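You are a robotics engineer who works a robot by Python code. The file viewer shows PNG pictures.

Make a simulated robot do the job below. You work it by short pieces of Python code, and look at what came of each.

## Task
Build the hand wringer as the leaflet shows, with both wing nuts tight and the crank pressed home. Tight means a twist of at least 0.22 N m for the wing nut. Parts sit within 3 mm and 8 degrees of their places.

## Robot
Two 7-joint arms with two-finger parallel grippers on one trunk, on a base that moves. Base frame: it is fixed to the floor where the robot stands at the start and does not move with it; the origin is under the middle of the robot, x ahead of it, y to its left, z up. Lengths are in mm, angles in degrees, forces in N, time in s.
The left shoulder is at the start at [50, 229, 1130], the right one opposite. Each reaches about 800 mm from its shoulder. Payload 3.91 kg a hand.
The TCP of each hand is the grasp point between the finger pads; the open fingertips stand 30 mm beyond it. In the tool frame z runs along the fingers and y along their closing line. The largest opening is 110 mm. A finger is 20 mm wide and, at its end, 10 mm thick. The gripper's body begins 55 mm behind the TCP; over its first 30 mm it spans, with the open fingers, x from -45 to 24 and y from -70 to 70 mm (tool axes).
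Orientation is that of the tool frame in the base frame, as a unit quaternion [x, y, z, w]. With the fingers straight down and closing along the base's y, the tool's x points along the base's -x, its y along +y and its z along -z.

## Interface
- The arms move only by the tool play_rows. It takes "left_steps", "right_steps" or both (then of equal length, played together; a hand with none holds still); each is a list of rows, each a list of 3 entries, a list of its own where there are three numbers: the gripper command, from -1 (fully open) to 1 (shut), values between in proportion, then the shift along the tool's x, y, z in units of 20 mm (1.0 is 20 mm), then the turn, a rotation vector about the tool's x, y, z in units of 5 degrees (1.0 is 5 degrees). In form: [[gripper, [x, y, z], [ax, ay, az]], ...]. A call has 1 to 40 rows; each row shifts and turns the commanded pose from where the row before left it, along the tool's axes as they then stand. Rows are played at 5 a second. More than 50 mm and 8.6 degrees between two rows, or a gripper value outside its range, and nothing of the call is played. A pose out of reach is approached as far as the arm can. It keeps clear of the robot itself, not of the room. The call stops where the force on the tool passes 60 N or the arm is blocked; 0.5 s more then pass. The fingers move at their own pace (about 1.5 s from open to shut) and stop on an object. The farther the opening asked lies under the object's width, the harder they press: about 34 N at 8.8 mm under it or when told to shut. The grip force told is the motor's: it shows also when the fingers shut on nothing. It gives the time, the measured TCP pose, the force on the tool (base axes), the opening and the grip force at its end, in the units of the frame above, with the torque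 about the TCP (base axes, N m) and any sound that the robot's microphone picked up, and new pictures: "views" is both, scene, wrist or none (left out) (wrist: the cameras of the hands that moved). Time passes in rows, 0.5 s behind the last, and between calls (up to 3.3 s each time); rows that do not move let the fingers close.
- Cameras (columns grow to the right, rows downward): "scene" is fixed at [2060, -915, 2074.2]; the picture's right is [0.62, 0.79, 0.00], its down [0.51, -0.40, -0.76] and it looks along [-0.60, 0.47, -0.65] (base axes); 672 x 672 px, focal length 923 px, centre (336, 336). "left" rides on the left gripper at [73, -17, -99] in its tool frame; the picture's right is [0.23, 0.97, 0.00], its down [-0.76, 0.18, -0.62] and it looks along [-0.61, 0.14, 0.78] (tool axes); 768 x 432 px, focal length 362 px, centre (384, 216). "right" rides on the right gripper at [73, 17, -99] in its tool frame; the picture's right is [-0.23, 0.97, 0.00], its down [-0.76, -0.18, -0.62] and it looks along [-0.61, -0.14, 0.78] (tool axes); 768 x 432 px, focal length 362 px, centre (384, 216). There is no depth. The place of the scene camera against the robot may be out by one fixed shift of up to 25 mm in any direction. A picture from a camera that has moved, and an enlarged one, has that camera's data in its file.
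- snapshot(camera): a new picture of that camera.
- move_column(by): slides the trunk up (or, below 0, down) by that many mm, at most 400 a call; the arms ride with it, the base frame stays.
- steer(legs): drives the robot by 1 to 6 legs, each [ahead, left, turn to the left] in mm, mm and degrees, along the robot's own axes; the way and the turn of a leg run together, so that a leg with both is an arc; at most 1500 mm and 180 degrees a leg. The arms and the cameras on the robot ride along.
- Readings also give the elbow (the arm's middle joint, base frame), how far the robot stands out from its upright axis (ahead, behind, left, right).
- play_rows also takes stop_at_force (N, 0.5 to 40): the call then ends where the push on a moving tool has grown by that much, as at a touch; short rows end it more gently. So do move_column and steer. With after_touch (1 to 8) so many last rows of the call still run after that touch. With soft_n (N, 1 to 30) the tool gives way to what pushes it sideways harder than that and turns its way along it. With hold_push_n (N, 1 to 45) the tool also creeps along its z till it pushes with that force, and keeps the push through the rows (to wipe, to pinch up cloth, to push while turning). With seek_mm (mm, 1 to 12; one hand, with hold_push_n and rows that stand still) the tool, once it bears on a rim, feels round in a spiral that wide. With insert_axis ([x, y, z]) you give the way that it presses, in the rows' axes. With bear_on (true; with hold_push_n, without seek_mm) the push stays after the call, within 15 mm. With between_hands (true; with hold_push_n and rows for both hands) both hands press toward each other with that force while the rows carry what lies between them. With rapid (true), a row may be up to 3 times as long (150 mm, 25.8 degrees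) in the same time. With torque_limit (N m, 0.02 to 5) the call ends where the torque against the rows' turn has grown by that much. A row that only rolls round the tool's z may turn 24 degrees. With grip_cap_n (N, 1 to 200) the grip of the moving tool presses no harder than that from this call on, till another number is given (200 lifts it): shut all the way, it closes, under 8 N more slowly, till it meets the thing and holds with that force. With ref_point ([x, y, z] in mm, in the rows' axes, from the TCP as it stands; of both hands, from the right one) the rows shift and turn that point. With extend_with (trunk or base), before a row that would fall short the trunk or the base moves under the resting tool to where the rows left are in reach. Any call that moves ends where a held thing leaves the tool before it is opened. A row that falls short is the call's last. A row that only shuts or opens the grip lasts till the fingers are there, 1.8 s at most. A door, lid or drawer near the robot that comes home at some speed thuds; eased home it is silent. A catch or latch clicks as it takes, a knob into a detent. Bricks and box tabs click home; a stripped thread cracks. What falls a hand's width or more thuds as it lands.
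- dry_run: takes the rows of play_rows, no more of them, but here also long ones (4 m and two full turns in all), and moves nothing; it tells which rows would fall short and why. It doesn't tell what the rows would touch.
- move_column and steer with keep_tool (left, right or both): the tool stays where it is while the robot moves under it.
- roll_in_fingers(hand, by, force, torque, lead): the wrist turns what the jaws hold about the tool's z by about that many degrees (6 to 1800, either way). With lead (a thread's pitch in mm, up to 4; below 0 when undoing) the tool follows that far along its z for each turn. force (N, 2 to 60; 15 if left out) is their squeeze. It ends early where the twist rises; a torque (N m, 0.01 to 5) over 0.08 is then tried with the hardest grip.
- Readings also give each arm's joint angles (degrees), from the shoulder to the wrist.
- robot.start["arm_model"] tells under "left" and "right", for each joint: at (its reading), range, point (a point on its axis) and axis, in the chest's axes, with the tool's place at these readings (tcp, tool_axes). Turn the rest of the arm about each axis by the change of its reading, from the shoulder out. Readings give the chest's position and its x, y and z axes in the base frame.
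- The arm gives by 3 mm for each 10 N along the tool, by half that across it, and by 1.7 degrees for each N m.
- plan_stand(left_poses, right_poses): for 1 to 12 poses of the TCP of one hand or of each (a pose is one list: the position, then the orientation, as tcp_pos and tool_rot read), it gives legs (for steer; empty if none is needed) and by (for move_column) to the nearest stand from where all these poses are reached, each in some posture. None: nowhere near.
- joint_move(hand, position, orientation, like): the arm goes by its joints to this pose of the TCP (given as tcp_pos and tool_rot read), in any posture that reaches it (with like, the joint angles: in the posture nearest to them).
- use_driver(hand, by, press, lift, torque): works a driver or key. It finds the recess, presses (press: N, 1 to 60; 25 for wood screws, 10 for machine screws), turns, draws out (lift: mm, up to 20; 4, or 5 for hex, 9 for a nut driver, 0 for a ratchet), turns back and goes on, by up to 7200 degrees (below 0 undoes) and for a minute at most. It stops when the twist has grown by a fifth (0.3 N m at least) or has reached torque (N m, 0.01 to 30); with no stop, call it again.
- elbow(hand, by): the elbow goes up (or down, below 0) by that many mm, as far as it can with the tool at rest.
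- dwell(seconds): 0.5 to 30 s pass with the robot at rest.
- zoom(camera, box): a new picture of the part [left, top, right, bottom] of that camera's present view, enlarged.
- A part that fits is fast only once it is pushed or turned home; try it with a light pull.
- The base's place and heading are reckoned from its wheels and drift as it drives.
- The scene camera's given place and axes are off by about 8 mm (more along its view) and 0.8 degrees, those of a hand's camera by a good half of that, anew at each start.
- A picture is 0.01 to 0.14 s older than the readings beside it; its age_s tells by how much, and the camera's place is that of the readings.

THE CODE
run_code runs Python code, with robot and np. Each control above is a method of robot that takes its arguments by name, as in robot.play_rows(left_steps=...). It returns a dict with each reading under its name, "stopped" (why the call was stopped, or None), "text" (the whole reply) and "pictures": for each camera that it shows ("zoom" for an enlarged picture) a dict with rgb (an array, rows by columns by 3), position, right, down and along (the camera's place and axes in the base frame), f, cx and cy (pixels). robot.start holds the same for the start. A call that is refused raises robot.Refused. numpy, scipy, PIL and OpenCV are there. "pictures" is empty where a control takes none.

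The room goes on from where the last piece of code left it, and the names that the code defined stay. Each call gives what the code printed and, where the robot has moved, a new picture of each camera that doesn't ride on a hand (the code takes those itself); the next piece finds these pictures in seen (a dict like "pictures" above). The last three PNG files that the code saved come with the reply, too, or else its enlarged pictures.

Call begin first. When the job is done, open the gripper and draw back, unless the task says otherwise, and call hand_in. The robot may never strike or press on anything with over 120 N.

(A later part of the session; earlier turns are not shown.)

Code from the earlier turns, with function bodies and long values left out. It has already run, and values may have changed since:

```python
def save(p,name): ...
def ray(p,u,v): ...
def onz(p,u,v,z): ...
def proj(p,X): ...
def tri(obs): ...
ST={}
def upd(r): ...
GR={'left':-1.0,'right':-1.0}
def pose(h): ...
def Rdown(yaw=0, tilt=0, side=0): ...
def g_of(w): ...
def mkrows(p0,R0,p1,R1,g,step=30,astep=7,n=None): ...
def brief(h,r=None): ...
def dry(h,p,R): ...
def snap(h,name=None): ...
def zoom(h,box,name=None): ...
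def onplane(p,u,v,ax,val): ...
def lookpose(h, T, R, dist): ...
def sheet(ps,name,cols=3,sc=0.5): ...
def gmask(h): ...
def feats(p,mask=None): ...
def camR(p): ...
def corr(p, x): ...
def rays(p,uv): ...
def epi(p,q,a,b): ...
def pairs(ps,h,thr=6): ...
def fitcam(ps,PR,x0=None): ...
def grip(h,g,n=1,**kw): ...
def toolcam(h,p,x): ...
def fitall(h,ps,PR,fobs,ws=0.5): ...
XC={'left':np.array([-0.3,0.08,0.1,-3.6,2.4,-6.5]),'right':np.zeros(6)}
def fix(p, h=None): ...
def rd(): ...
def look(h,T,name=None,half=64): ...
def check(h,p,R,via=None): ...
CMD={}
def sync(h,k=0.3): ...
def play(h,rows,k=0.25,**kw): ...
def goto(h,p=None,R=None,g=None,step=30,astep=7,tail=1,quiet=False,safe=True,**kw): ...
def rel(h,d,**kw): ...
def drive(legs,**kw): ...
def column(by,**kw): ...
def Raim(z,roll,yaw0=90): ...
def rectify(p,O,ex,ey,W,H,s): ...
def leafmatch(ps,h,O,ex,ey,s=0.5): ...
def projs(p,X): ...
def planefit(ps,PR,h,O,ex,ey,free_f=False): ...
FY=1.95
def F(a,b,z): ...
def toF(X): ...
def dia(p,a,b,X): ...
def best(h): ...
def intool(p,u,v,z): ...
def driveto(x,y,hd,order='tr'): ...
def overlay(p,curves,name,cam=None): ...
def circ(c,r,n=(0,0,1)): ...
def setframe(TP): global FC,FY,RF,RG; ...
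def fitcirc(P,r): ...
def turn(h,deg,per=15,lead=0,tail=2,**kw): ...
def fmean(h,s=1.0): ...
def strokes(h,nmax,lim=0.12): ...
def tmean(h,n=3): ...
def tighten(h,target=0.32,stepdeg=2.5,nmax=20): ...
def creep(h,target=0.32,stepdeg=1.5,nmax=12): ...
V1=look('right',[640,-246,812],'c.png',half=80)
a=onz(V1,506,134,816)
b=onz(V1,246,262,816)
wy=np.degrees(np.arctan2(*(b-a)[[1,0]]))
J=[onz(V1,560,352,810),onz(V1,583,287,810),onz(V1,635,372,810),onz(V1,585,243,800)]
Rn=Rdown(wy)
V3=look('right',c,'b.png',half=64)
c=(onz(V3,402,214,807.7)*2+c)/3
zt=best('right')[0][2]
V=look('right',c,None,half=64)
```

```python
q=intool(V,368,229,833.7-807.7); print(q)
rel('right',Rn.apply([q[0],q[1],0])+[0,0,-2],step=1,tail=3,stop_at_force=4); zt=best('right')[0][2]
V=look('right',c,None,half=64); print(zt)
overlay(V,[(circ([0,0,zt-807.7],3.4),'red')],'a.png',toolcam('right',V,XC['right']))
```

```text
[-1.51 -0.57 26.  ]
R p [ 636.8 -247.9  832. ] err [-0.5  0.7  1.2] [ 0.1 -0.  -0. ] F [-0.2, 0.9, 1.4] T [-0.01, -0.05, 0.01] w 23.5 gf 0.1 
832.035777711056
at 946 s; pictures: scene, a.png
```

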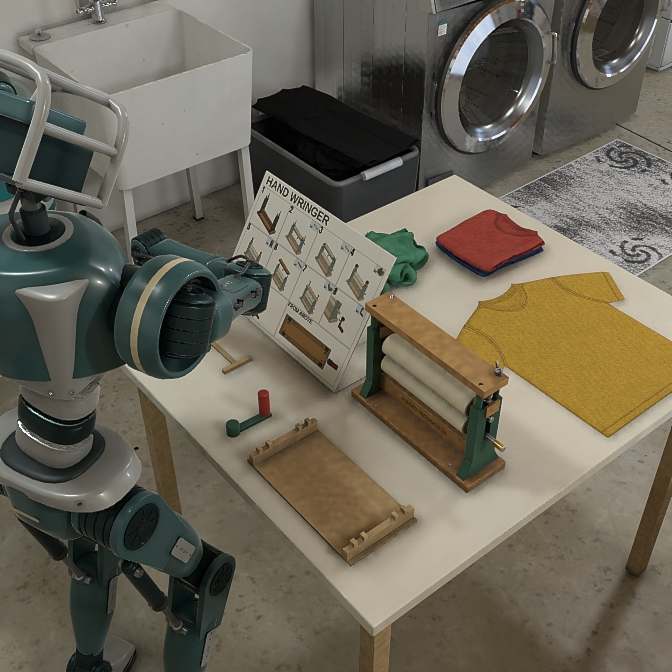

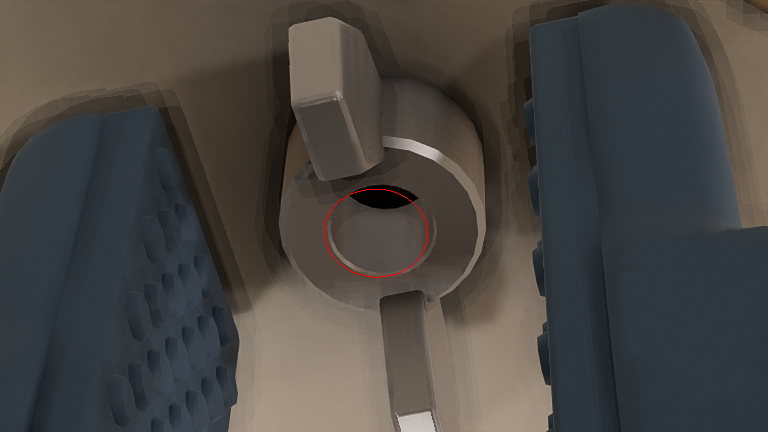

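```python
r=grip('right',1,8,grip_cap_n=25); brief('right')
gp,gR=best('right'); print(gp)
rel('right',[0,0,50],step=8,tail=2); rd()
Vh=look('right',CMD['right'][0]-[0,0,24],None,half=64)
overlay(Vh,[(circ([0,0,gp[2]-807.7],3.4),'red')],'c.png',toolcam('right',Vh,XC['right']))
goto('right',[720,-240,1020],Rdown(-45))
goto('right',[950,-130,1130],Rdown(-70))
c=np.array([1062.8,27,1038])
goto('right',[c[0],c[1]-14,1110],Rdown(-70))
goto('right',[c[0],c[1]-14,1080],Rdown(-70),step=8,tail=3); rd(); rd(); print(ST['right_joint angles'],ST['right_elbow'])
N2=look('right',[c[0],c[1],1042],'b.png',half=64)
goto('right',[c[0],c[1],1082],Rdown(20),step=8)
goto('right',[c[0]+4,c[1]+14,1080],Rdown(105),step=8,tail=3); rd(); rd(); print(ST['right_joint angles'],ST['right_elbow'])
N1=look('right',[c[0],c[1],1042],'a.png',half=64)
```

```text
right p [ 636.8 -247.9  832.1] z [0.001, 0.002, -1.0] y [0.709, 0.705, 0.002] F [0.6, 0.6, 0.1] T [-0.01, -0.05, 0.0] w 11.9 gf 20.6 | stop: None
[ 637.04 -248.74  832.04]
R p [ 637.6 -248.4  881.8] err [ 0.5 -0.1  0.4] [ 0. -0. -0.] F [0.0, 0.5, -0.1] T [-0.02, 0.0, 0.01] w 11.9 gf 20.4 
R p [ 719.9 -238.4 1020.5] err [-0.1  1.6  0.5] [ 0.1 -0.  -0.2] F [0.4, 0.7, -0.3] T [-0.04, -0.03, 0.01] w 11.9 gf 21.1 
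R p [ 950.1 -129.4 1131.6] err [0.1 0.6 1.6] [-0.2 -0.1  0. ] F [0.0, -0.8, -0.1] T [0.01, 0.0, 0.0] w 11.9 gf 20.9 
R p [1061.7   13.1 1110. ] err [-1.1  0.1  0. ] [ 0.3 -0.   0.2] F [-1.2, 0.3, -0.1] T [-0.01, 0.04, -0.01] w 11.9 gf 19.9 
R p [1063.3   13.8 1080. ] err [0.5 0.8 0. ] [0.2 0.  0. ] F [-0.7, 0.6, -0.4] T [0.0, -0.02, 0.0] w 11.9 gf 20.8 
[84.0, 66.3, -74.1, 97.1, -91.3, 100.5, 35.5] [1296.8, -171.0, 1213.9]
R p [1063.2   27.9 1080.7] err [ 0.4  0.9 -1.3] [-0.   0.2 -0.2] F [0.2, -0.6, 0.5] T [-0.01, 0.02, 0.0] w 11.9 gf 21.1 
R p [1067.7   40.7 1079.8] err [ 0.9 -0.3 -0.2] [-0.2 -0.1 -0.2] F [0.5, -0.1, -0.5] T [0.0, 0.0, 0.0] w 11.9 gf 20.5 
[82.5, 63.3, -72.1, 89.4, -93.5, 101.2, -144.2] [1284.0, -162.3, 1216.4]
at 968 s; pictures: scene, c.png, b.png, a.png
```

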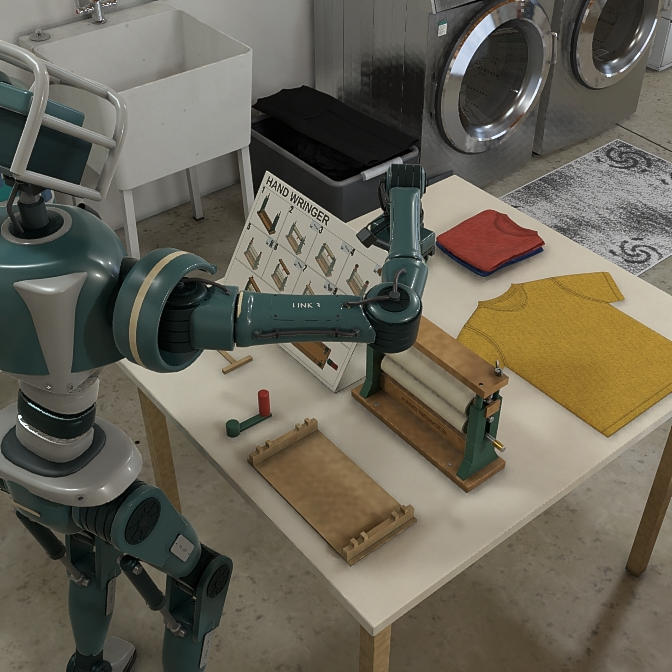

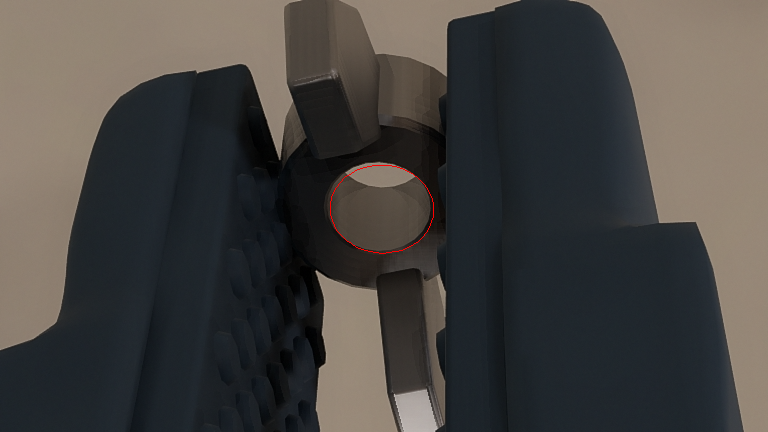

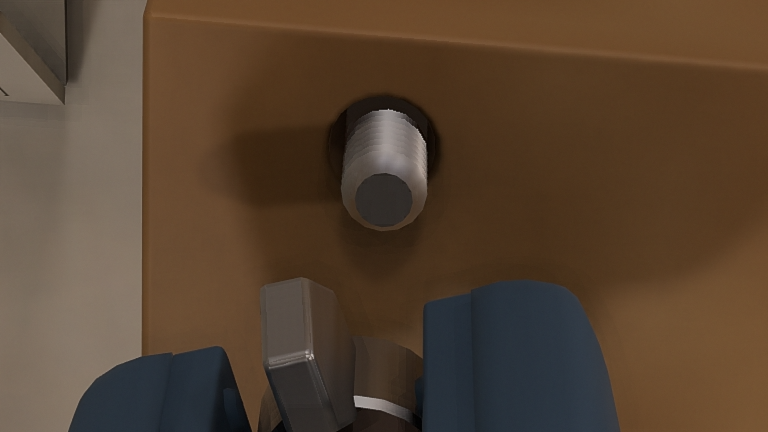

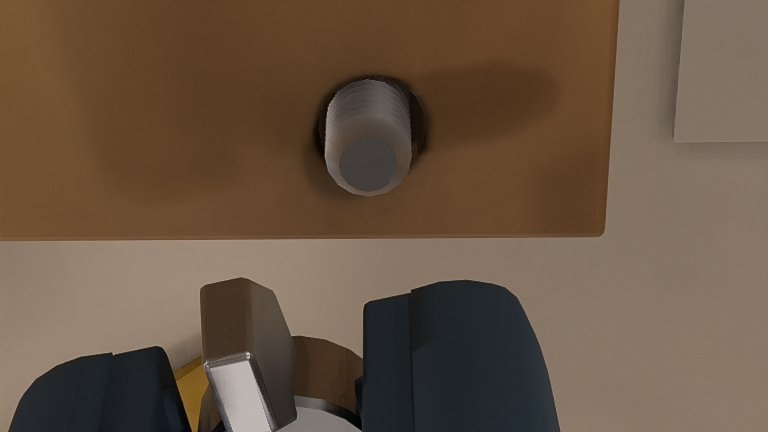

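```python
sL,e=tri([(N1,368,164),(N2,384,199.5)]); print(sL,e); hL,e=tri([(N1,372,127),(N2,384,147)]); print(hL,e)
goto('right',[sL[0],sL[1],1080],Rdown(120),step=6,tail=2)
goto('right',[sL[0],sL[1],1073.5],Rdown(120),step=2,stop_at_force=2.5,tail=3); p,_=best('right'); print(p,ST['right_joint angles'])
V=look('right',sL,None,half=56)
dd=Rdown(120).inv().apply(hL-sL)
overlay(V,[(circ([dd[0],dd[1],p[2]-hL[2]],4),'red')],'a.png',toolcam('right',V,XC['right']))
```

```text
[1063.31   25.52 1036.58] [[5.9, -0.1], [5.8, 0.4]]
[1063.06   26.06 1028.99] [[4.9, -0.1], [4.9, 0.4]]
R p [1062.6   25.  1081.3] err [-0.7 -0.5  1.3] [-0. -0. -0.] F [-0.4, -0.3, -0.2] T [0.04, 0.0, 0.0] w 11.9 gf 20.6 
R p [1062.9   25.2 1073.7] err [-0.4 -0.3  0.2] [-0. -0. -0.] F [0.6, -0.7, 0.3] T [-0.02, 0.0, -0.01] w 11.9 gf 20.6 
[1063.67   25.4  1073.01] [81.9, 64.6, -71.5, 93.7, -92.8, 101.3, -156.4]
at 971 s; pictures: scene, a.png
```

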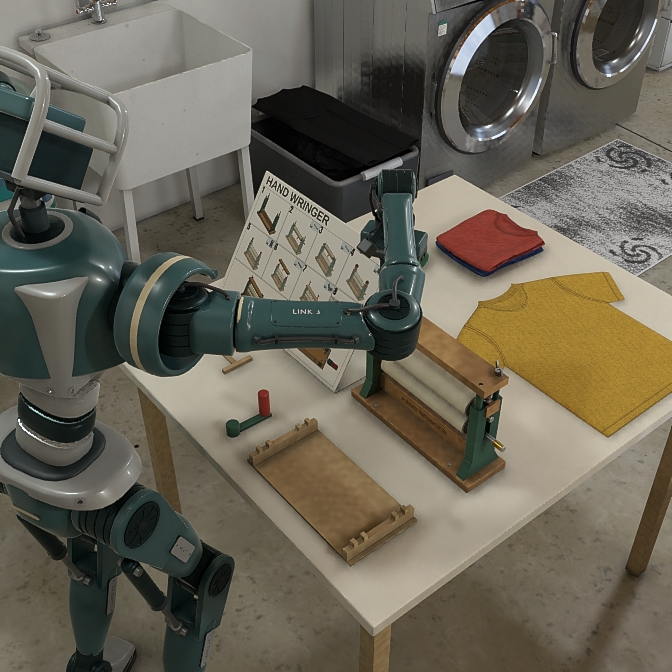

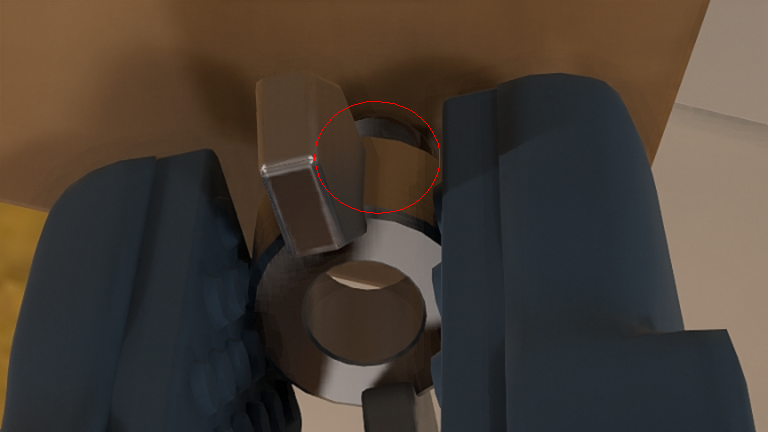

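```python
rel('right',Rdown(120).apply([-0.3,0,0]),quiet=True)
rel('right',[0,0,-9],step=0.5,stop_at_force=2.5)
p,_=best('right'); print(p,ST['right_force'],ST['right_ft_torque'])
V=look('right',sL,'a.png',half=56)
```

```text
R p [1062.6   26.2 1067.7] err [-0.4  0.6  3.1] [ 0.1  0.1 -0. ] F [0.0, -0.5, -0.5] T [-0.01, 0.03, -0.03] w 11.9 gf 20.4 STOP: stopped in row 14 (right hand): the force on the tool changed by as much as was asked; the
[1062.58   25.77 1067.04] [-1.9, 2.0, -0.2] [0.04, 0.03, 0.03]
at 975 s; pictures: scene, a.png
```

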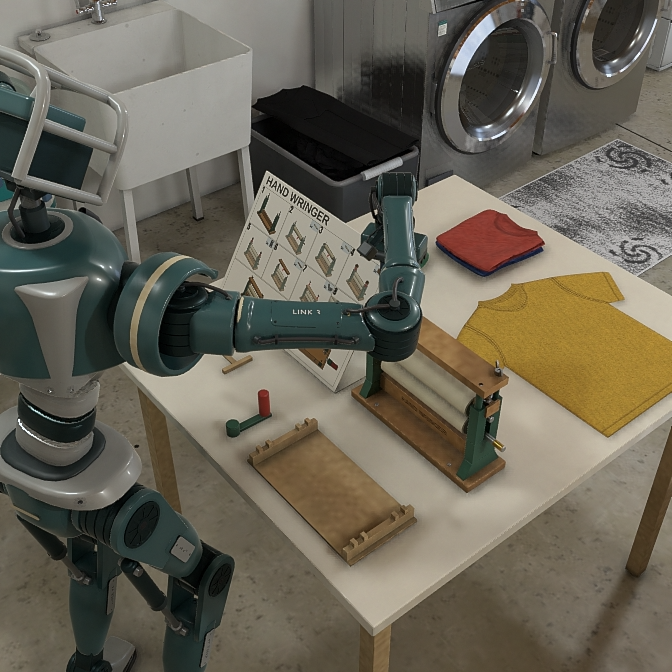

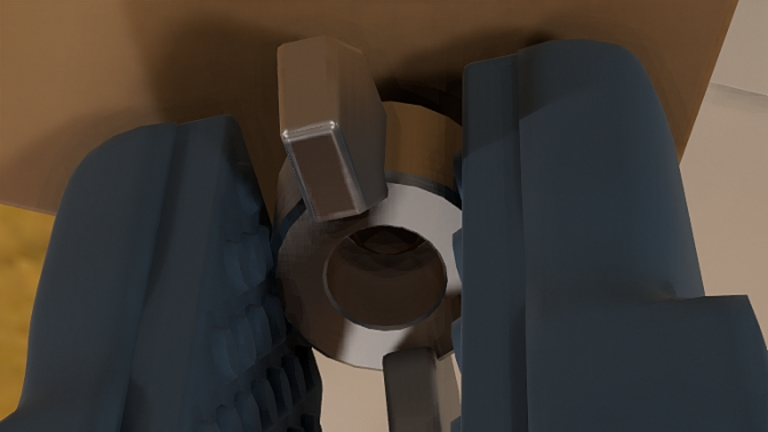

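```python
r=turn('right',270,per=10,hold_push_n=3,torque_limit=0.15)
print(best('right')[0],fmean('right'))
rel('right',[0,0,1.1],tail=2); print(fmean('right'))
rel('right',[0,0,1.2],tail=2); print(fmean('right'))
rel('right',[0,0,-1.2],tail=2); print(fmean('right'))
V=look('right',sL,'a.png',half=56)
```

```text
turn 270 dj7 269.6 j7 113.1 p [1063.    25.4 1065.7] F [-1.7, -1.8, 1.7] T [-0.04, 0.0, 0.02] w 11.9  []
[1062.88   25.13 1066.35] [-1.7  -1.88  2.34]
R p [1063.    25.4 1065.7] err [ 0.   0.  -1.1] [ 0.1  0.1 -0. ] F [-2.2, -1.6, 2.0] T [0.0, 0.04, 0.04] w 11.9 gf 20.7 
[-1.56 -1.97  2.26]
R p [1063.1   25.3 1065.7] err [ 0.1 -0.1 -2. ] [ 0.1  0.1 -0. ] F [-3.3, -0.3, 0.1] T [0.01, 0.07, 0.01] w 11.9 gf 20.0 
[-3.21 -0.36  0.76]
R p [1063.1   25.3 1065.7] err [ 0.1 -0.1 -0.3] [0.  0.1 0.1] F [-3.1, -0.4, 0.0] T [0.01, 0.07, 0.01] w 11.9 gf 20.5 
[-3.43 -0.46  0.59]
at 988 s; pictures: scene, a.png
```

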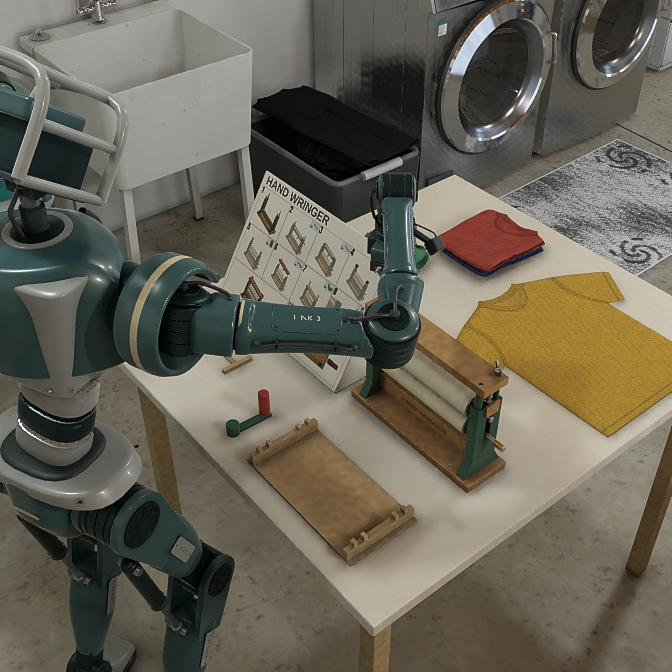

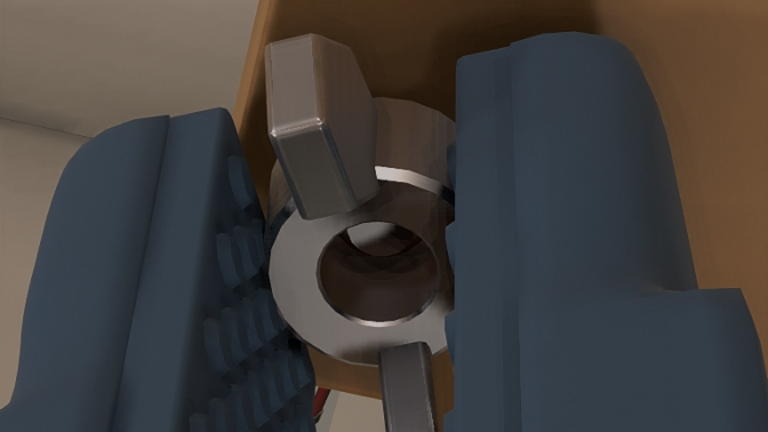

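```python
def raw(h,d):
    p,R=pose(h); return play(h,[[GR[h],(R.inv().apply(d)/20).tolist(),[0,0,0]],[GR[h],[0,0,0],[0,0,0]]],k=0)
raw('right',[-0.5,-0.1,2.2]); f=fmean('right'); print(f,ST['right_tcp_pos'])
raw('right',[0,0,-1.6]); print(fmean('right'),ST['right_tcp_pos'])
```

```text
[-1.   -1.01 -4.84] [1063.1, 25.4, 1065.7]
[ 0.15 -0.43 -0.79] [1063.1, 25.4, 1065.7]
at 991 s; pictures: scene
```

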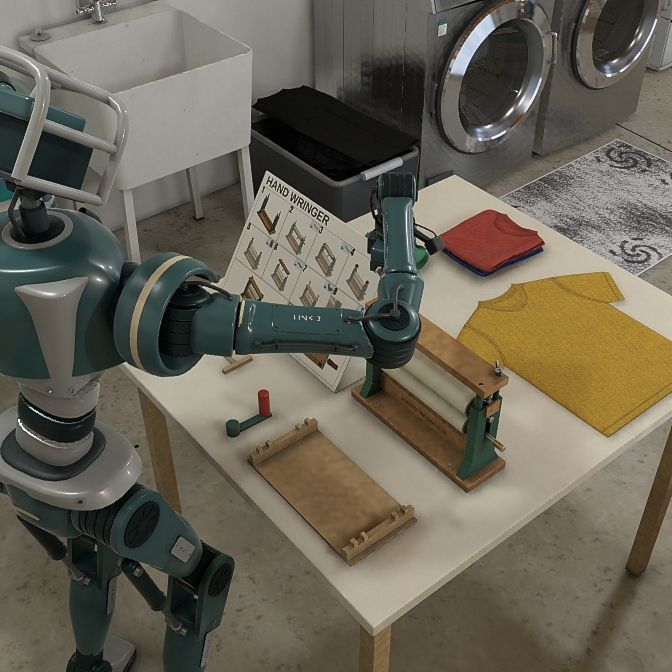

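```python
def regrip(h,dz=0):
    grip(h,g_of(42),5)
    r=play(h,[[GR[h],[0,0,dz/9/20],[0,0,-4]]]*9+[[GR[h],[0,0,0],[0,0,0]]],stop_at_force=4)
    if r['stopped']: raise RuntimeError(r['stopped'])
    grip(h,1,6); brief(h)
regrip('right')
r=strokes('right',3)
V=look('right',sL,None,half=64)
overlay(V,[(circ([0,0,24.3],3.4),'red')],'a.png',toolcam('right',V,XC['right']))
```

```text
right p [1062.9   25.2 1065.4] z [-0.001, 0.002, -1.0] y [-0.502, 0.865, 0.002] F [-1.0, -0.4, -0.1] T [-0.02, -0.04, -0.01] w 11.9 gf 19.9 | stop: None
turn 180 dj7 180.5 j7 113.6 p [1064.3   25.7 1066.8] F [2.0, 2.9, 0.3] T [0.05, -0.04, 0.01] w 11.9  []
turn 180 dj7 180.0 j7 113.3 p [1062.7   24.5 1065.1] F [0.8, 0.9, 0.1] T [0.03, 0.0, -0.04] w 12.2  []
turn 180 dj7 180.3 j7 113.4 p [1062.7   24.6 1065.1] F [-0.1, -0.2, -0.5] T [0.01, 0.01, -0.04] w 12.1  []
at 1030 s; pictures: scene, a.png
```

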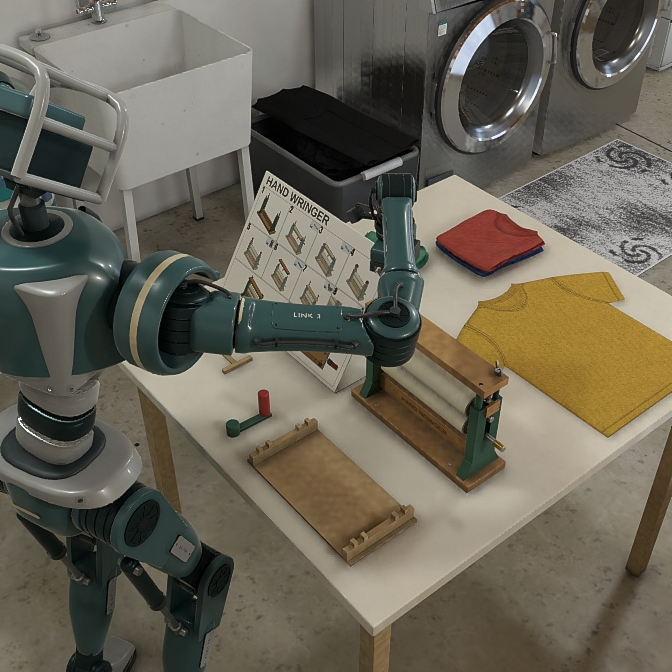

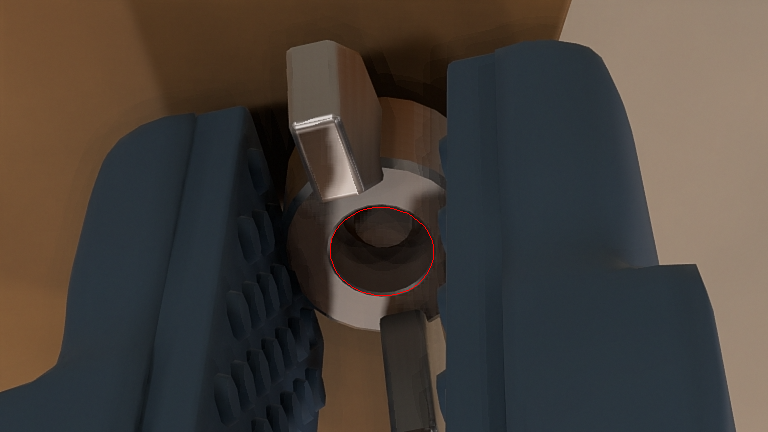

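```python
r=strokes('right',5)
V=look('right',sL,None,half=64)
overlay(V,[(circ([0,0,24.3],3.4),'red')],'a.png',toolcam('right',V,XC['right']))
```

```text
turn 180 dj7 179.7 j7 113.1 p [1063.4   25.6 1066.2] F [-0.3, -1.8, -1.3] T [0.01, -0.01, -0.05] w 12.1  []
turn 180 dj7 179.7 j7 113.1 p [1063.2   25.7 1066.7] F [-0.7, -1.1, -2.8] T [0.01, 0.04, -0.01] w 12.0  []
turn 180 dj7 180.0 j7 113.1 p [1063.6   26.2 1065.4] F [-0.7, -0.2, 0.1] T [0.0, 0.02, 0.02] w 11.7  []
turn 180 dj7 96.0 j7 29.0 p [1061.9   27.1 1067. ] F [-0.8, -0.3, 0.4] T [0.0, 0.01, -0.01] w 11.9 stopped in row 12 (right hand): the torque grew by the amount asked; the commanded pose is now the measured one []
at 1069 s; pictures: scene, a.png
```

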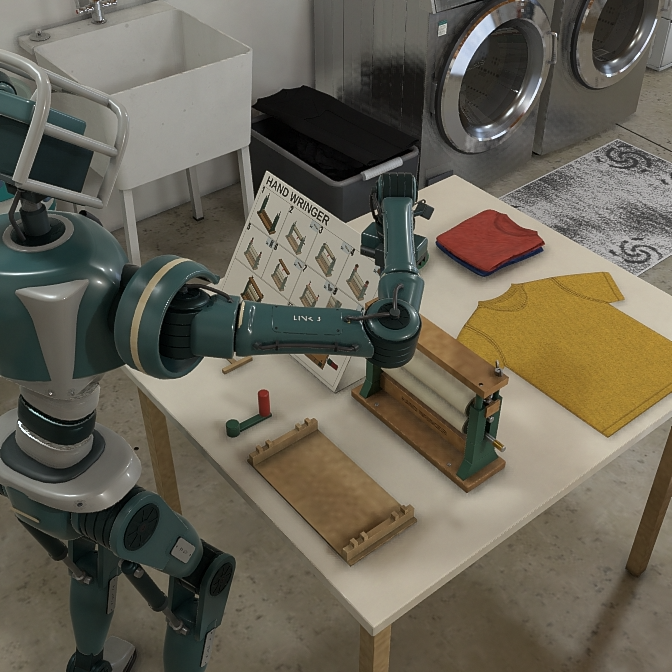

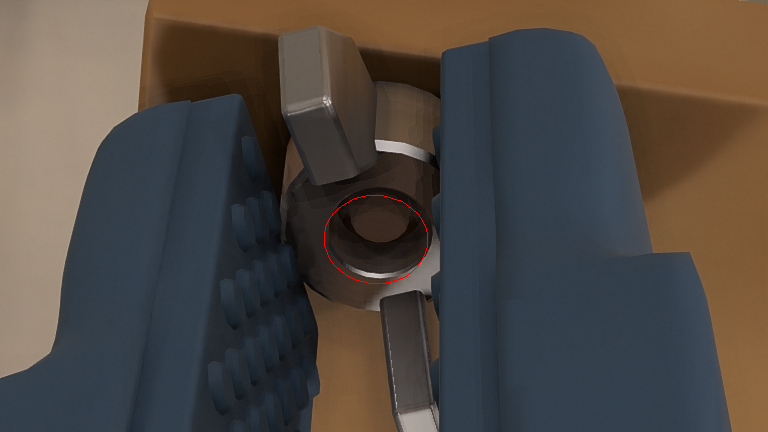

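```python
regrip('right',dz=1.2)
grip('right',1,4,grip_cap_n=200); print(ST['right_finger_force'],tmean('right'))
r=turn('right',76,per=2,lead=1,tail=0,torque_limit=0.26)
if not r['stopped']:
    t0=rd()['right_ft_torque'][2]; print(t0)
    r=turn('right',30,per=2,lead=1,tail=0,torque_limit=max(0.1,0.27-t0))
V=look('right',sL,'a.png',half=64)
```

```text
right p [1063.5   26.5 1066.4] z [-0.002, 0.001, -1.0] y [-0.913, -0.408, 0.001] F [0.6, 0.6, 1.0] T [-0.01, -0.05, 0.03] w 11.7 gf 20.0 | stop: None
33.9 [ 0.01 -0.02  0.03]
turn 76 dj7 75.4 j7 -75.5 p [1063.9   26.4 1066.3] F [3.1, -2.1, -0.1] T [0.0, -0.03, 0.24] w 12.5  []
0.1
turn 30 dj7 17.0 j7 -58.2 p [1063.9   26.2 1066.2] F [0.4, -1.2, -1.2] T [0.06, 0.04, -0.01] w 12.5 stopped in row 10 (right hand): the torque grew by the amount asked; the commanded pose is now the measured one []
at 1092 s; pictures: scene, a.png
```

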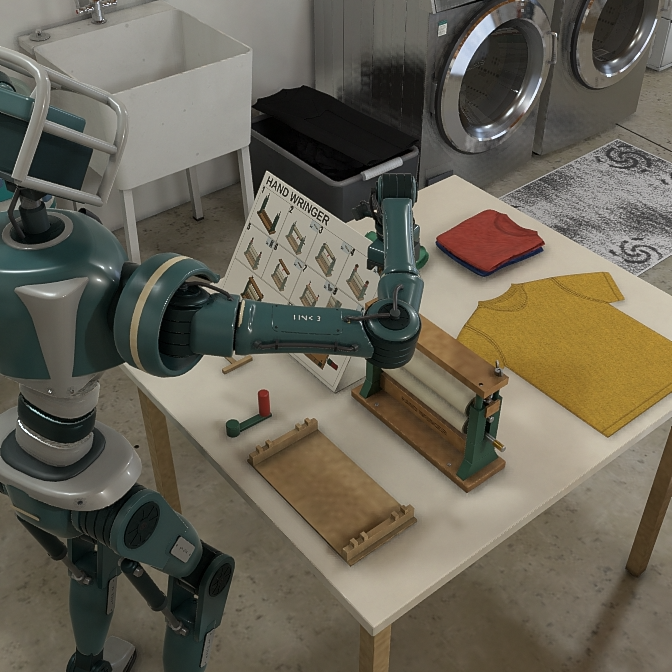

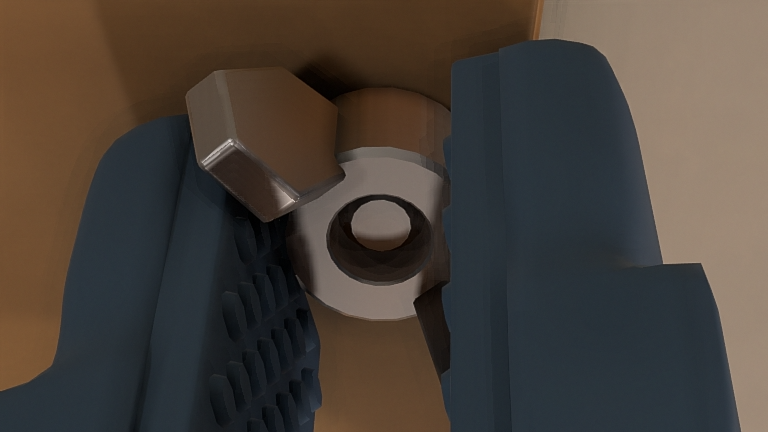

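```python
creep('right',target=0.335,stepdeg=2.5,nmax=17)
V=look('right',sL,'a.png',half=64)
```

```text
0 j7 -56.6 Tz 0.31 0.11 F [0.4, -0.5, 0.2] w 12.5  []
1 j7 -54.2 Tz 0.29 0.12 F [0.5, 0.4, 0.1] w 12.5  []
2 j7 -51.7 Tz 0.29 0.14 F [0.7, 0.4, -0.5] w 12.5  []
3 j7 -48.8 Tz 0.25 0.08 F [0.4, 0.3, -0.1] w 12.5  []
4 j7 -46.5 Tz 0.28 0.08 F [0.3, 0.4, 0.5] w 12.5  []
5 j7 -44.1 Tz 0.31 0.13 F [0.5, -1.0, -0.3] w 12.5  []
6 j7 -41.8 Tz 0.31 0.16 F [0.2, -0.3, 0.2] w 12.5  []
7 j7 -39.0 Tz 0.29 0.12 F [0.5, 0.2, -0.7] w 12.5  []
8 j7 -36.7 Tz 0.31 0.15 F [1.3, -0.4, 0.2] w 12.5  []
9 j7 -33.8 Tz 0.27 0.12 F [0.6, 0.9, 0.1] w 12.5  []
10 j7 -31.6 Tz 0.28 0.13 F [-0.1, -0.2, -1.4] w 12.5  []
11 j7 -29.3 Tz 0.3 0.2 F [-0.2, 0.1, -0.3] w 12.5  []
12 j7 -26.5 Tz 0.35 0.12 F [-0.3, 0.3, 0.5] w 12.5  []
at 1104 s; pictures: scene, a.png
```

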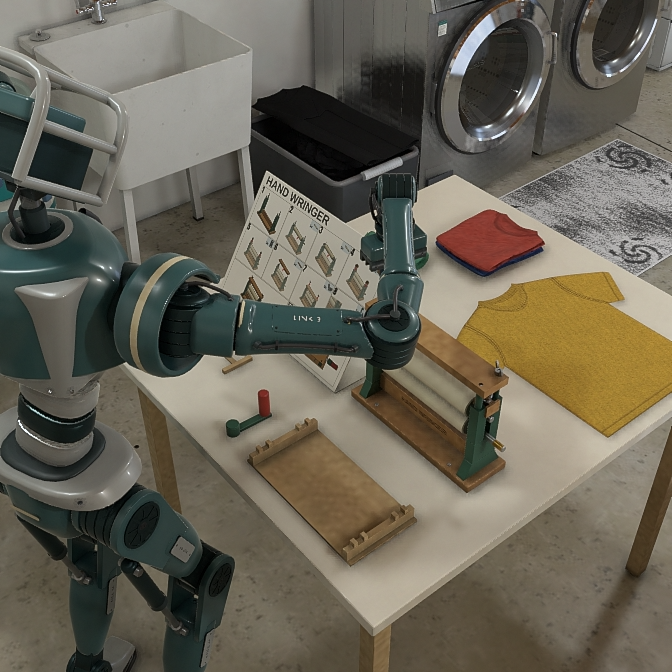

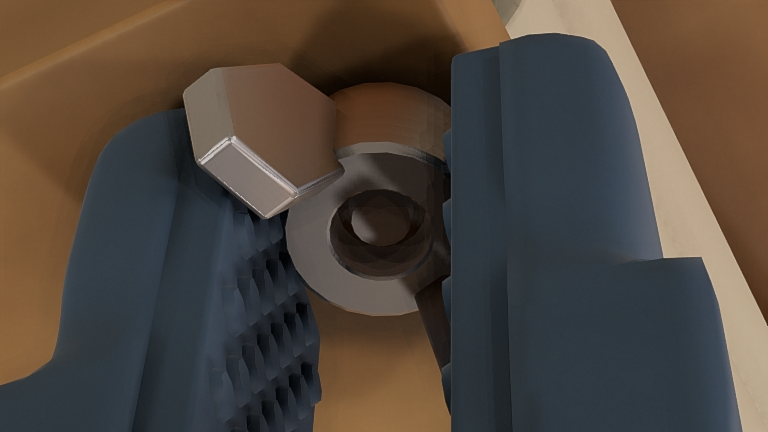

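```python
grip('right',g_of(42),5)
rel('right',[0,0,45],step=8,stop_at_force=4)
V=look('right',sL,'a.png',half=64)
goto('right',[1150,-100,1150],Rdown(45))
driveto(1240,-570,135,order='rt')
rd(); print(ST['right_tcp_pos'],ST['left_tcp_pos'])
goto('right',[1050,-230,1080],Rdown(90),g=g_of(50))
goto('right',[985,-290,920],Rdown(90),step=20,tail=3); rd(); rd(); print(ST['right_joint angles'],ST['right_elbow'])
V1=look('right',[985,-262,835],'b.png',half=150)
```

```text
R p [1062.6   26.5 1110.6] err [-1.2  0.4 -0.6] [-0.1  0.1 -0.4] F [0.9, 0.5, -0.6] T [-0.02, -0.02, 0.0] w 42.4 gf 0.0 
R p [1148.3 -100.3 1150. ] err [-1.7 -0.3  0. ] [ 0.1 -0.2 -0.2] F [0.6, -0.7, -0.2] T [0.0, 0.0, -0.05] w 42.4 gf 0.0 
drive None [1241.3, -574.2, 135.2] [1242.8, -573.5, 1220.4] [391.0, 295.0, 597.0, 600.0]
[1302.6, -65.2, 1148.6] [727.1, -600.7, 1132.9]
R p [1051.1 -231.1 1081.2] err [ 1.1 -1.1  1.2] [0.  0.2 0.2] F [-0.1, 0.4, 0.4] T [-0.02, -0.01, 0.01] w 50.5 gf 0.0 
R p [ 983.7 -289.2  920.3] err [-1.3  0.8  0.3] [-0.1  0.2  0.2] F [-0.4, -0.8, 0.0] T [0.01, 0.01, 0.01] w 50.5 gf 0.1 
[74.7, 19.9, -93.0, 103.8, -106.0, 85.4, -50.3] [1224.3, -112.8, 1136.8]
at 1121 s; pictures: scene, a.png, b.png
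```

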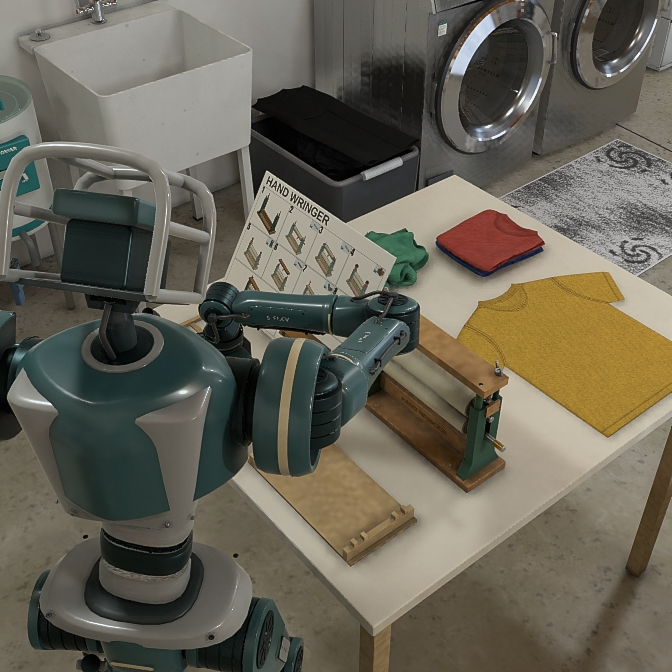

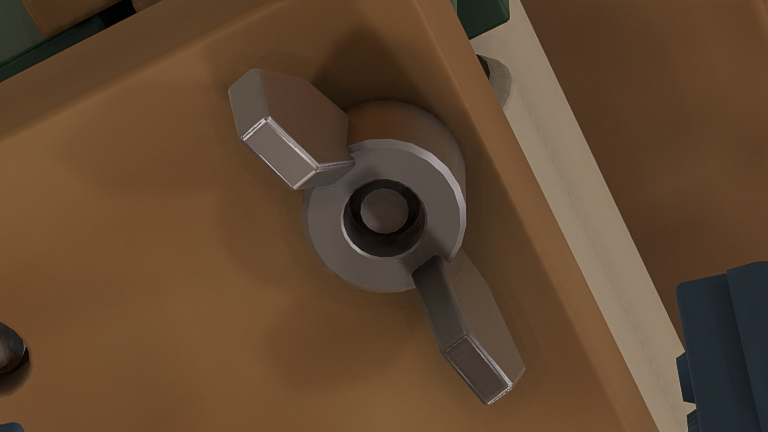

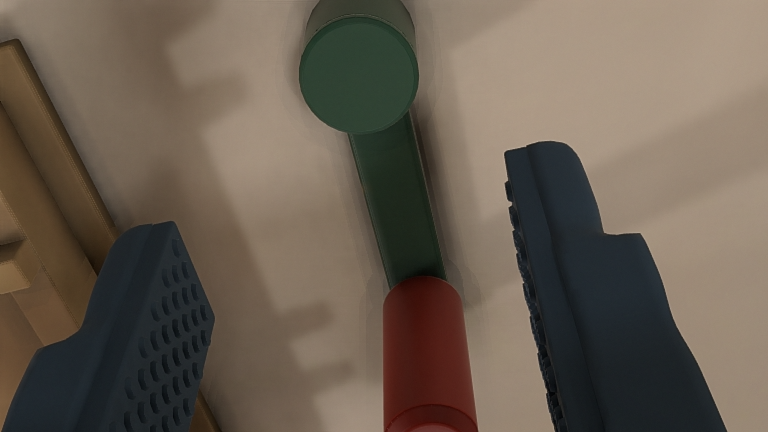

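```python
hub=onz(V1,358.5,76,825.5); b=onz(V1,416,290,808); print(hub,b)
cy=np.degrees(np.arctan2(*(b-hub)[[1,0]])); print(cy)
upd(robot.elbow(hand='right',by=45)); sync('right',0.5)
goto('right',[hub[0],hub[1]-5,915],Rdown(175),tail=3); rd(); rd()
V2=look('right',hub,'a.png',half=80)
goto('right',[hub[0],hub[1],915],Rdown(90),tail=1)
goto('right',[hub[0],hub[1],868],Rdown(90),step=10,tail=3,stop_at_force=4); rd(); rd(); print(ST['right_joint angles'],ST['right_elbow'])
V3=look('right',hub+[0,12,0],'b.png',half=150)
```

```text
[ 984.22 -291.06  825.5 ] [ 984.98 -222.96  808.  ]
89.36646905788658
R p [ 984.1 -297.6  915.3] err [-0.1 -1.5  0.3] [ 0.3 -0.  -0.2] F [-0.3, -0.1, 0.7] T [0.0, 0.0, -0.04] w 50.5 gf 0.1 
R p [ 984.5 -291.5  916.7] err [ 0.3 -0.4  1.7] [-0.  -0.3 -0.2] F [-0.8, 0.0, -0.2] T [0.02, 0.0, 0.02] w 50.5 gf 0.1 
R p [ 983.6 -290.2  867.9] err [-0.6  0.9 -0.1] [-0.2 -0.3  0.2] F [-1.1, 0.6, -0.2] T [0.01, 0.0, 0.01] w 50.5 gf 0.1 
[76.9, 17.0, -105.3, 98.8, -105.7, 73.7, -49.4] [1213.9, -119.0, 1149.0]
at 1133 s; pictures: scene, a.png, b.png
```

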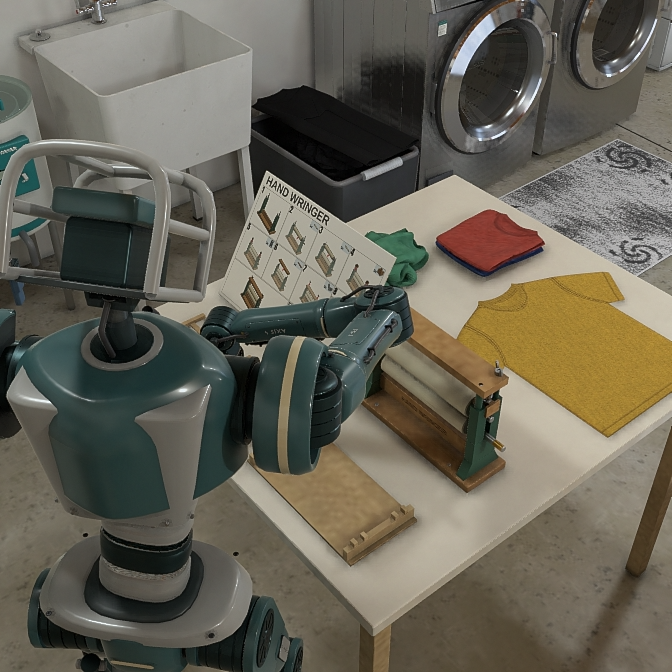

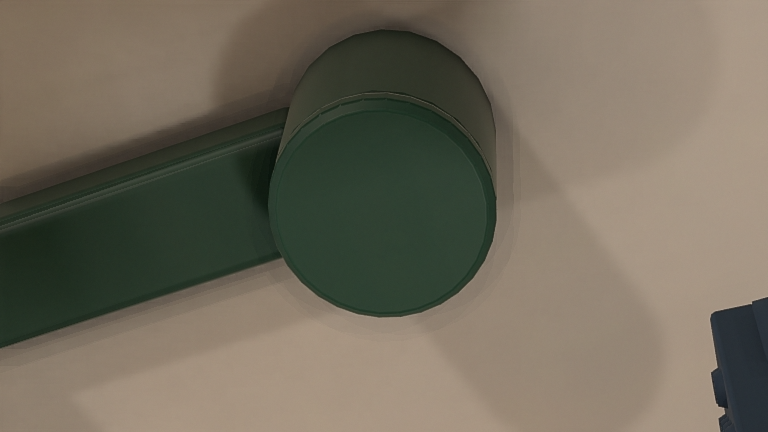

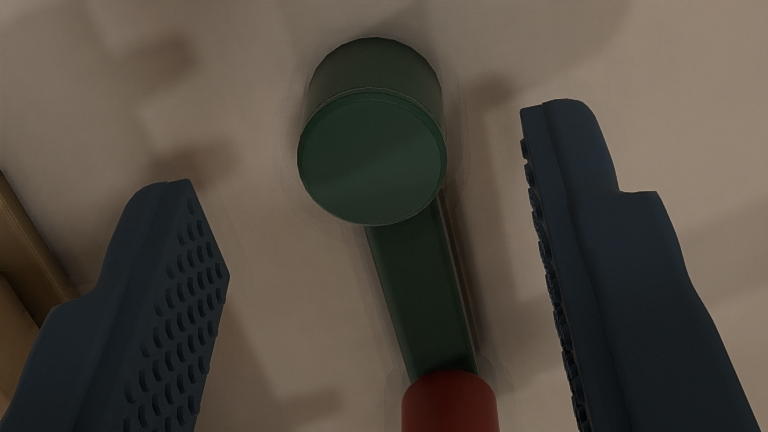

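```python
hub,e=tri([(V1,358.5,76),(V2,382,211),(V3,371.5,162)]); print(hub,e)
Rc=Rdown(89.5)
goto('right',[hub[0],hub[1],833.5],Rc,step=5,stop_at_force=4,tail=3)
r=grip('right',1,8,grip_cap_n=200); brief('right')
gp,gR=best('right'); print(gp,np.degrees((gR*Rc.inv()).as_rotvec()))
rel('right',[0,0,70],step=8,tail=2); rd()
Vh=look('right',CMD['right'][0]-[0,0,18],None,half=110)
zt=gp[2]-hub[2]; zb=gp[2]-799.8
overlay(Vh,[(circ([0,0,zt],12),'red'),(circ([0,0,zb],13),'yellow')],'a.png',toolcam('right',Vh,XC['right']))
```

```text
[ 984.21 -290.29  824.45] [[1.0, 1.5], [-1.8, 3.7], [-3.3, -3.6]]
R p [ 985.3 -290.3  834.1] err [ 1.1 -0.   0.6] [-0.1  0.1 -0.1] F [-0.7, -0.2, 0.1] T [0.03, -0.03, 0.01] w 50.5 gf 0.0 
right p [ 985.2 -290.2  834.2] z [-0.001, -0.001, -1.0] y [-1.0, 0.011, 0.001] F [0.8, 0.7, 0.4] T [0.01, 0.0, 0.01] w 24.9 gf 33.7 | stop: None
[ 984.63 -290.77  833.78] [-0.09  0.09 -0.13]
R p [ 983.7 -290.8  903.4] err [-1.  -0.5 -0.4] [-0.1 -0.  -0.1] F [0.1, -0.2, -0.8] T [-0.08, 0.0, -0.01] w 24.9 gf 33.8
at 1141 s; pictures: scene, a.png
```

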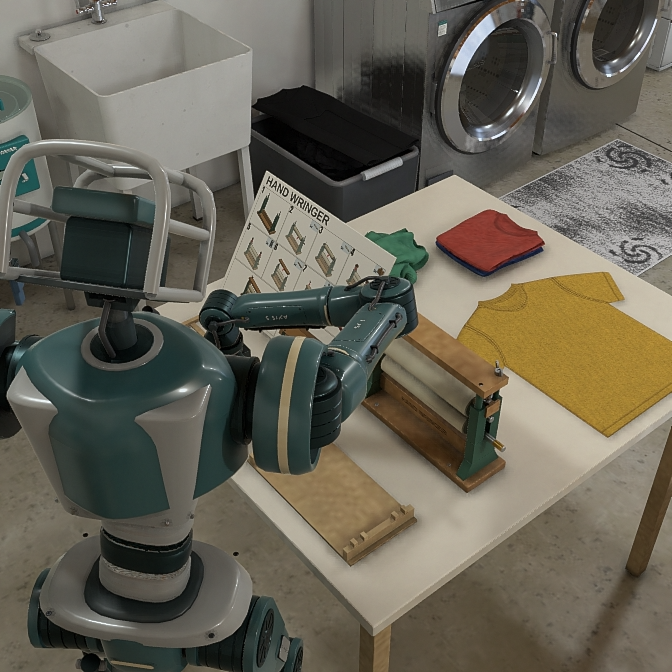

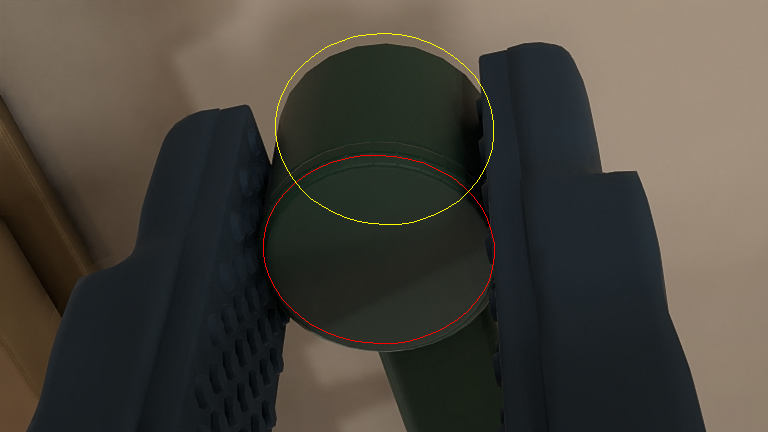

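```python
goto('right',[1020,-260,1060],Rc)
goto('right',[1300,-130,1130],Rdown(70))
goto('right',[1470,-40,1120],Rdown(70))
goto('right',[1450,-10,1000],Rdown(90),step=15,tail=3); rd(); rd(); print(ST['right_joint angles'],ST['right_elbow'])
tip0=F(187,0,904)
W1=look('right',tip0-[20,0,0],'a.png',half=90)
RI=Rdown(FY,-90)
r=check('right',tip0+[70,0,0],RI,via=[([1490,0,1000],Rdown(FY)),([1490,15,960],Rdown(FY,-50))]); print(r['text'])
r=check('right',tip0+[5,0,0],RI,via=[([1490,0,1000],Rdown(FY)),([1490,15,960],Rdown(FY,-50)),(tip0+[70,0,0],RI)]); print(r['text'])
```

```text
R p [1021.8 -261.1 1060.6] err [ 1.8 -1.1  0.6] [-0.2  0.  -0.1] F [-0.6, -1.3, -1.4] T [-0.07, 0.01, 0.03] w 24.9 gf 33.9 
R p [1299.2 -129.5 1130.4] err [-0.8  0.5  0.4] [-0.2  0.1  0.2] F [-0.3, -0.6, -1.0] T [-0.04, -0.02, -0.04] w 24.9 gf 34.2 
R p [1469.3  -39.7 1119.3] err [-0.7  0.3 -0.7] [0.  0.  0.2] F [0.1, 0.2, -1.2] T [-0.04, 0.0, 0.01] w 24.9 gf 34.0 
R p [1451.8  -10.  1002.2] err [1.8 0.  2.2] [0.2 0.2 0.2] F [0.3, 0.0, -1.4] T [-0.04, 0.01, 0.02] w 24.9 gf 34.4 
[74.5, 111.8, -84.9, 111.1, -88.0, 79.2, -135.8] [1644.7, -234.6, 1246.7]
every row is in reach
every row is in reach
at 1151 s; pictures: scene, a.png
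```

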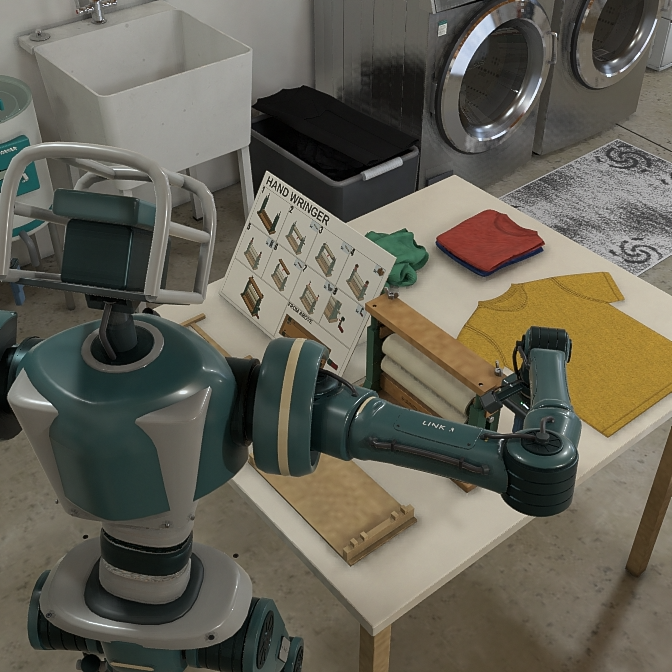

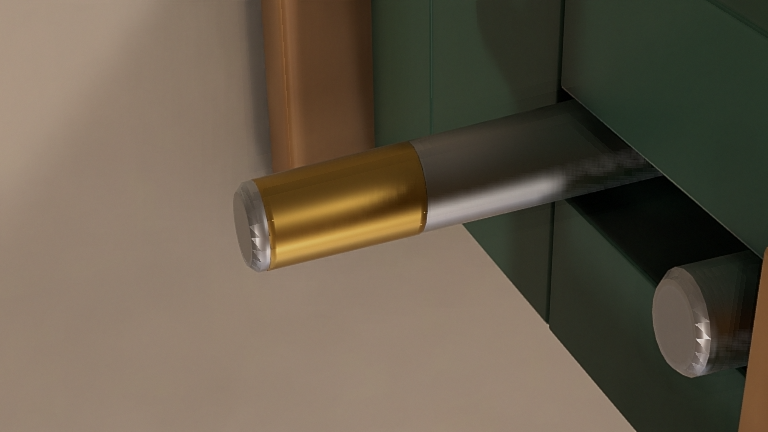

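```python
goto('right',[1500,0,1000],Rdown(FY))
goto('right',[1500,15,960],Rdown(FY,-50)); print(ST['right_joint angles'],ST['right_elbow'])
goto('right',tip0+RI.apply([0,0,-34-50]),RI,step=15,tail=3,stop_at_force=6); rd(); rd(); print(ST['right_joint angles'],ST['right_elbow'])
W2=look('right',tip0,'a.png',half=72)
save(W2['full'],'b.png')
```

```text
R p [1500.7    0.8  999.6] err [ 0.7  0.8 -0.4] [ 0.1  0.3 -0.1] F [0.9, -0.4, -1.2] T [0.02, 0.05, -0.02] w 24.9 gf 33.7 
R p [1500.3   15.1  961.5] err [0.3 0.1 1.5] [ 0.2  0.2 -0.3] F [0.6, 0.6, -1.0] T [-0.01, 0.0, -0.01] w 24.9 gf 33.8 
[100.1, 117.3, -118.6, 77.5, -37.5, 73.6, -103.1] [1657.0, -263.8, 1189.0]
R p [1470.6   18.4  904.7] err [-1.7 -1.   0.7] [ 0.  -0.2  0.1] F [-0.7, 0.0, -1.8] T [-0.03, 0.02, -0.04] w 24.9 gf 34.3 
[164.2, 130.2, -147.8, 38.1, -41.3, 107.2, -114.1] [1565.2, -227.4, 1035.6]
at 1160 s; pictures: scene, a.png, b.png
```

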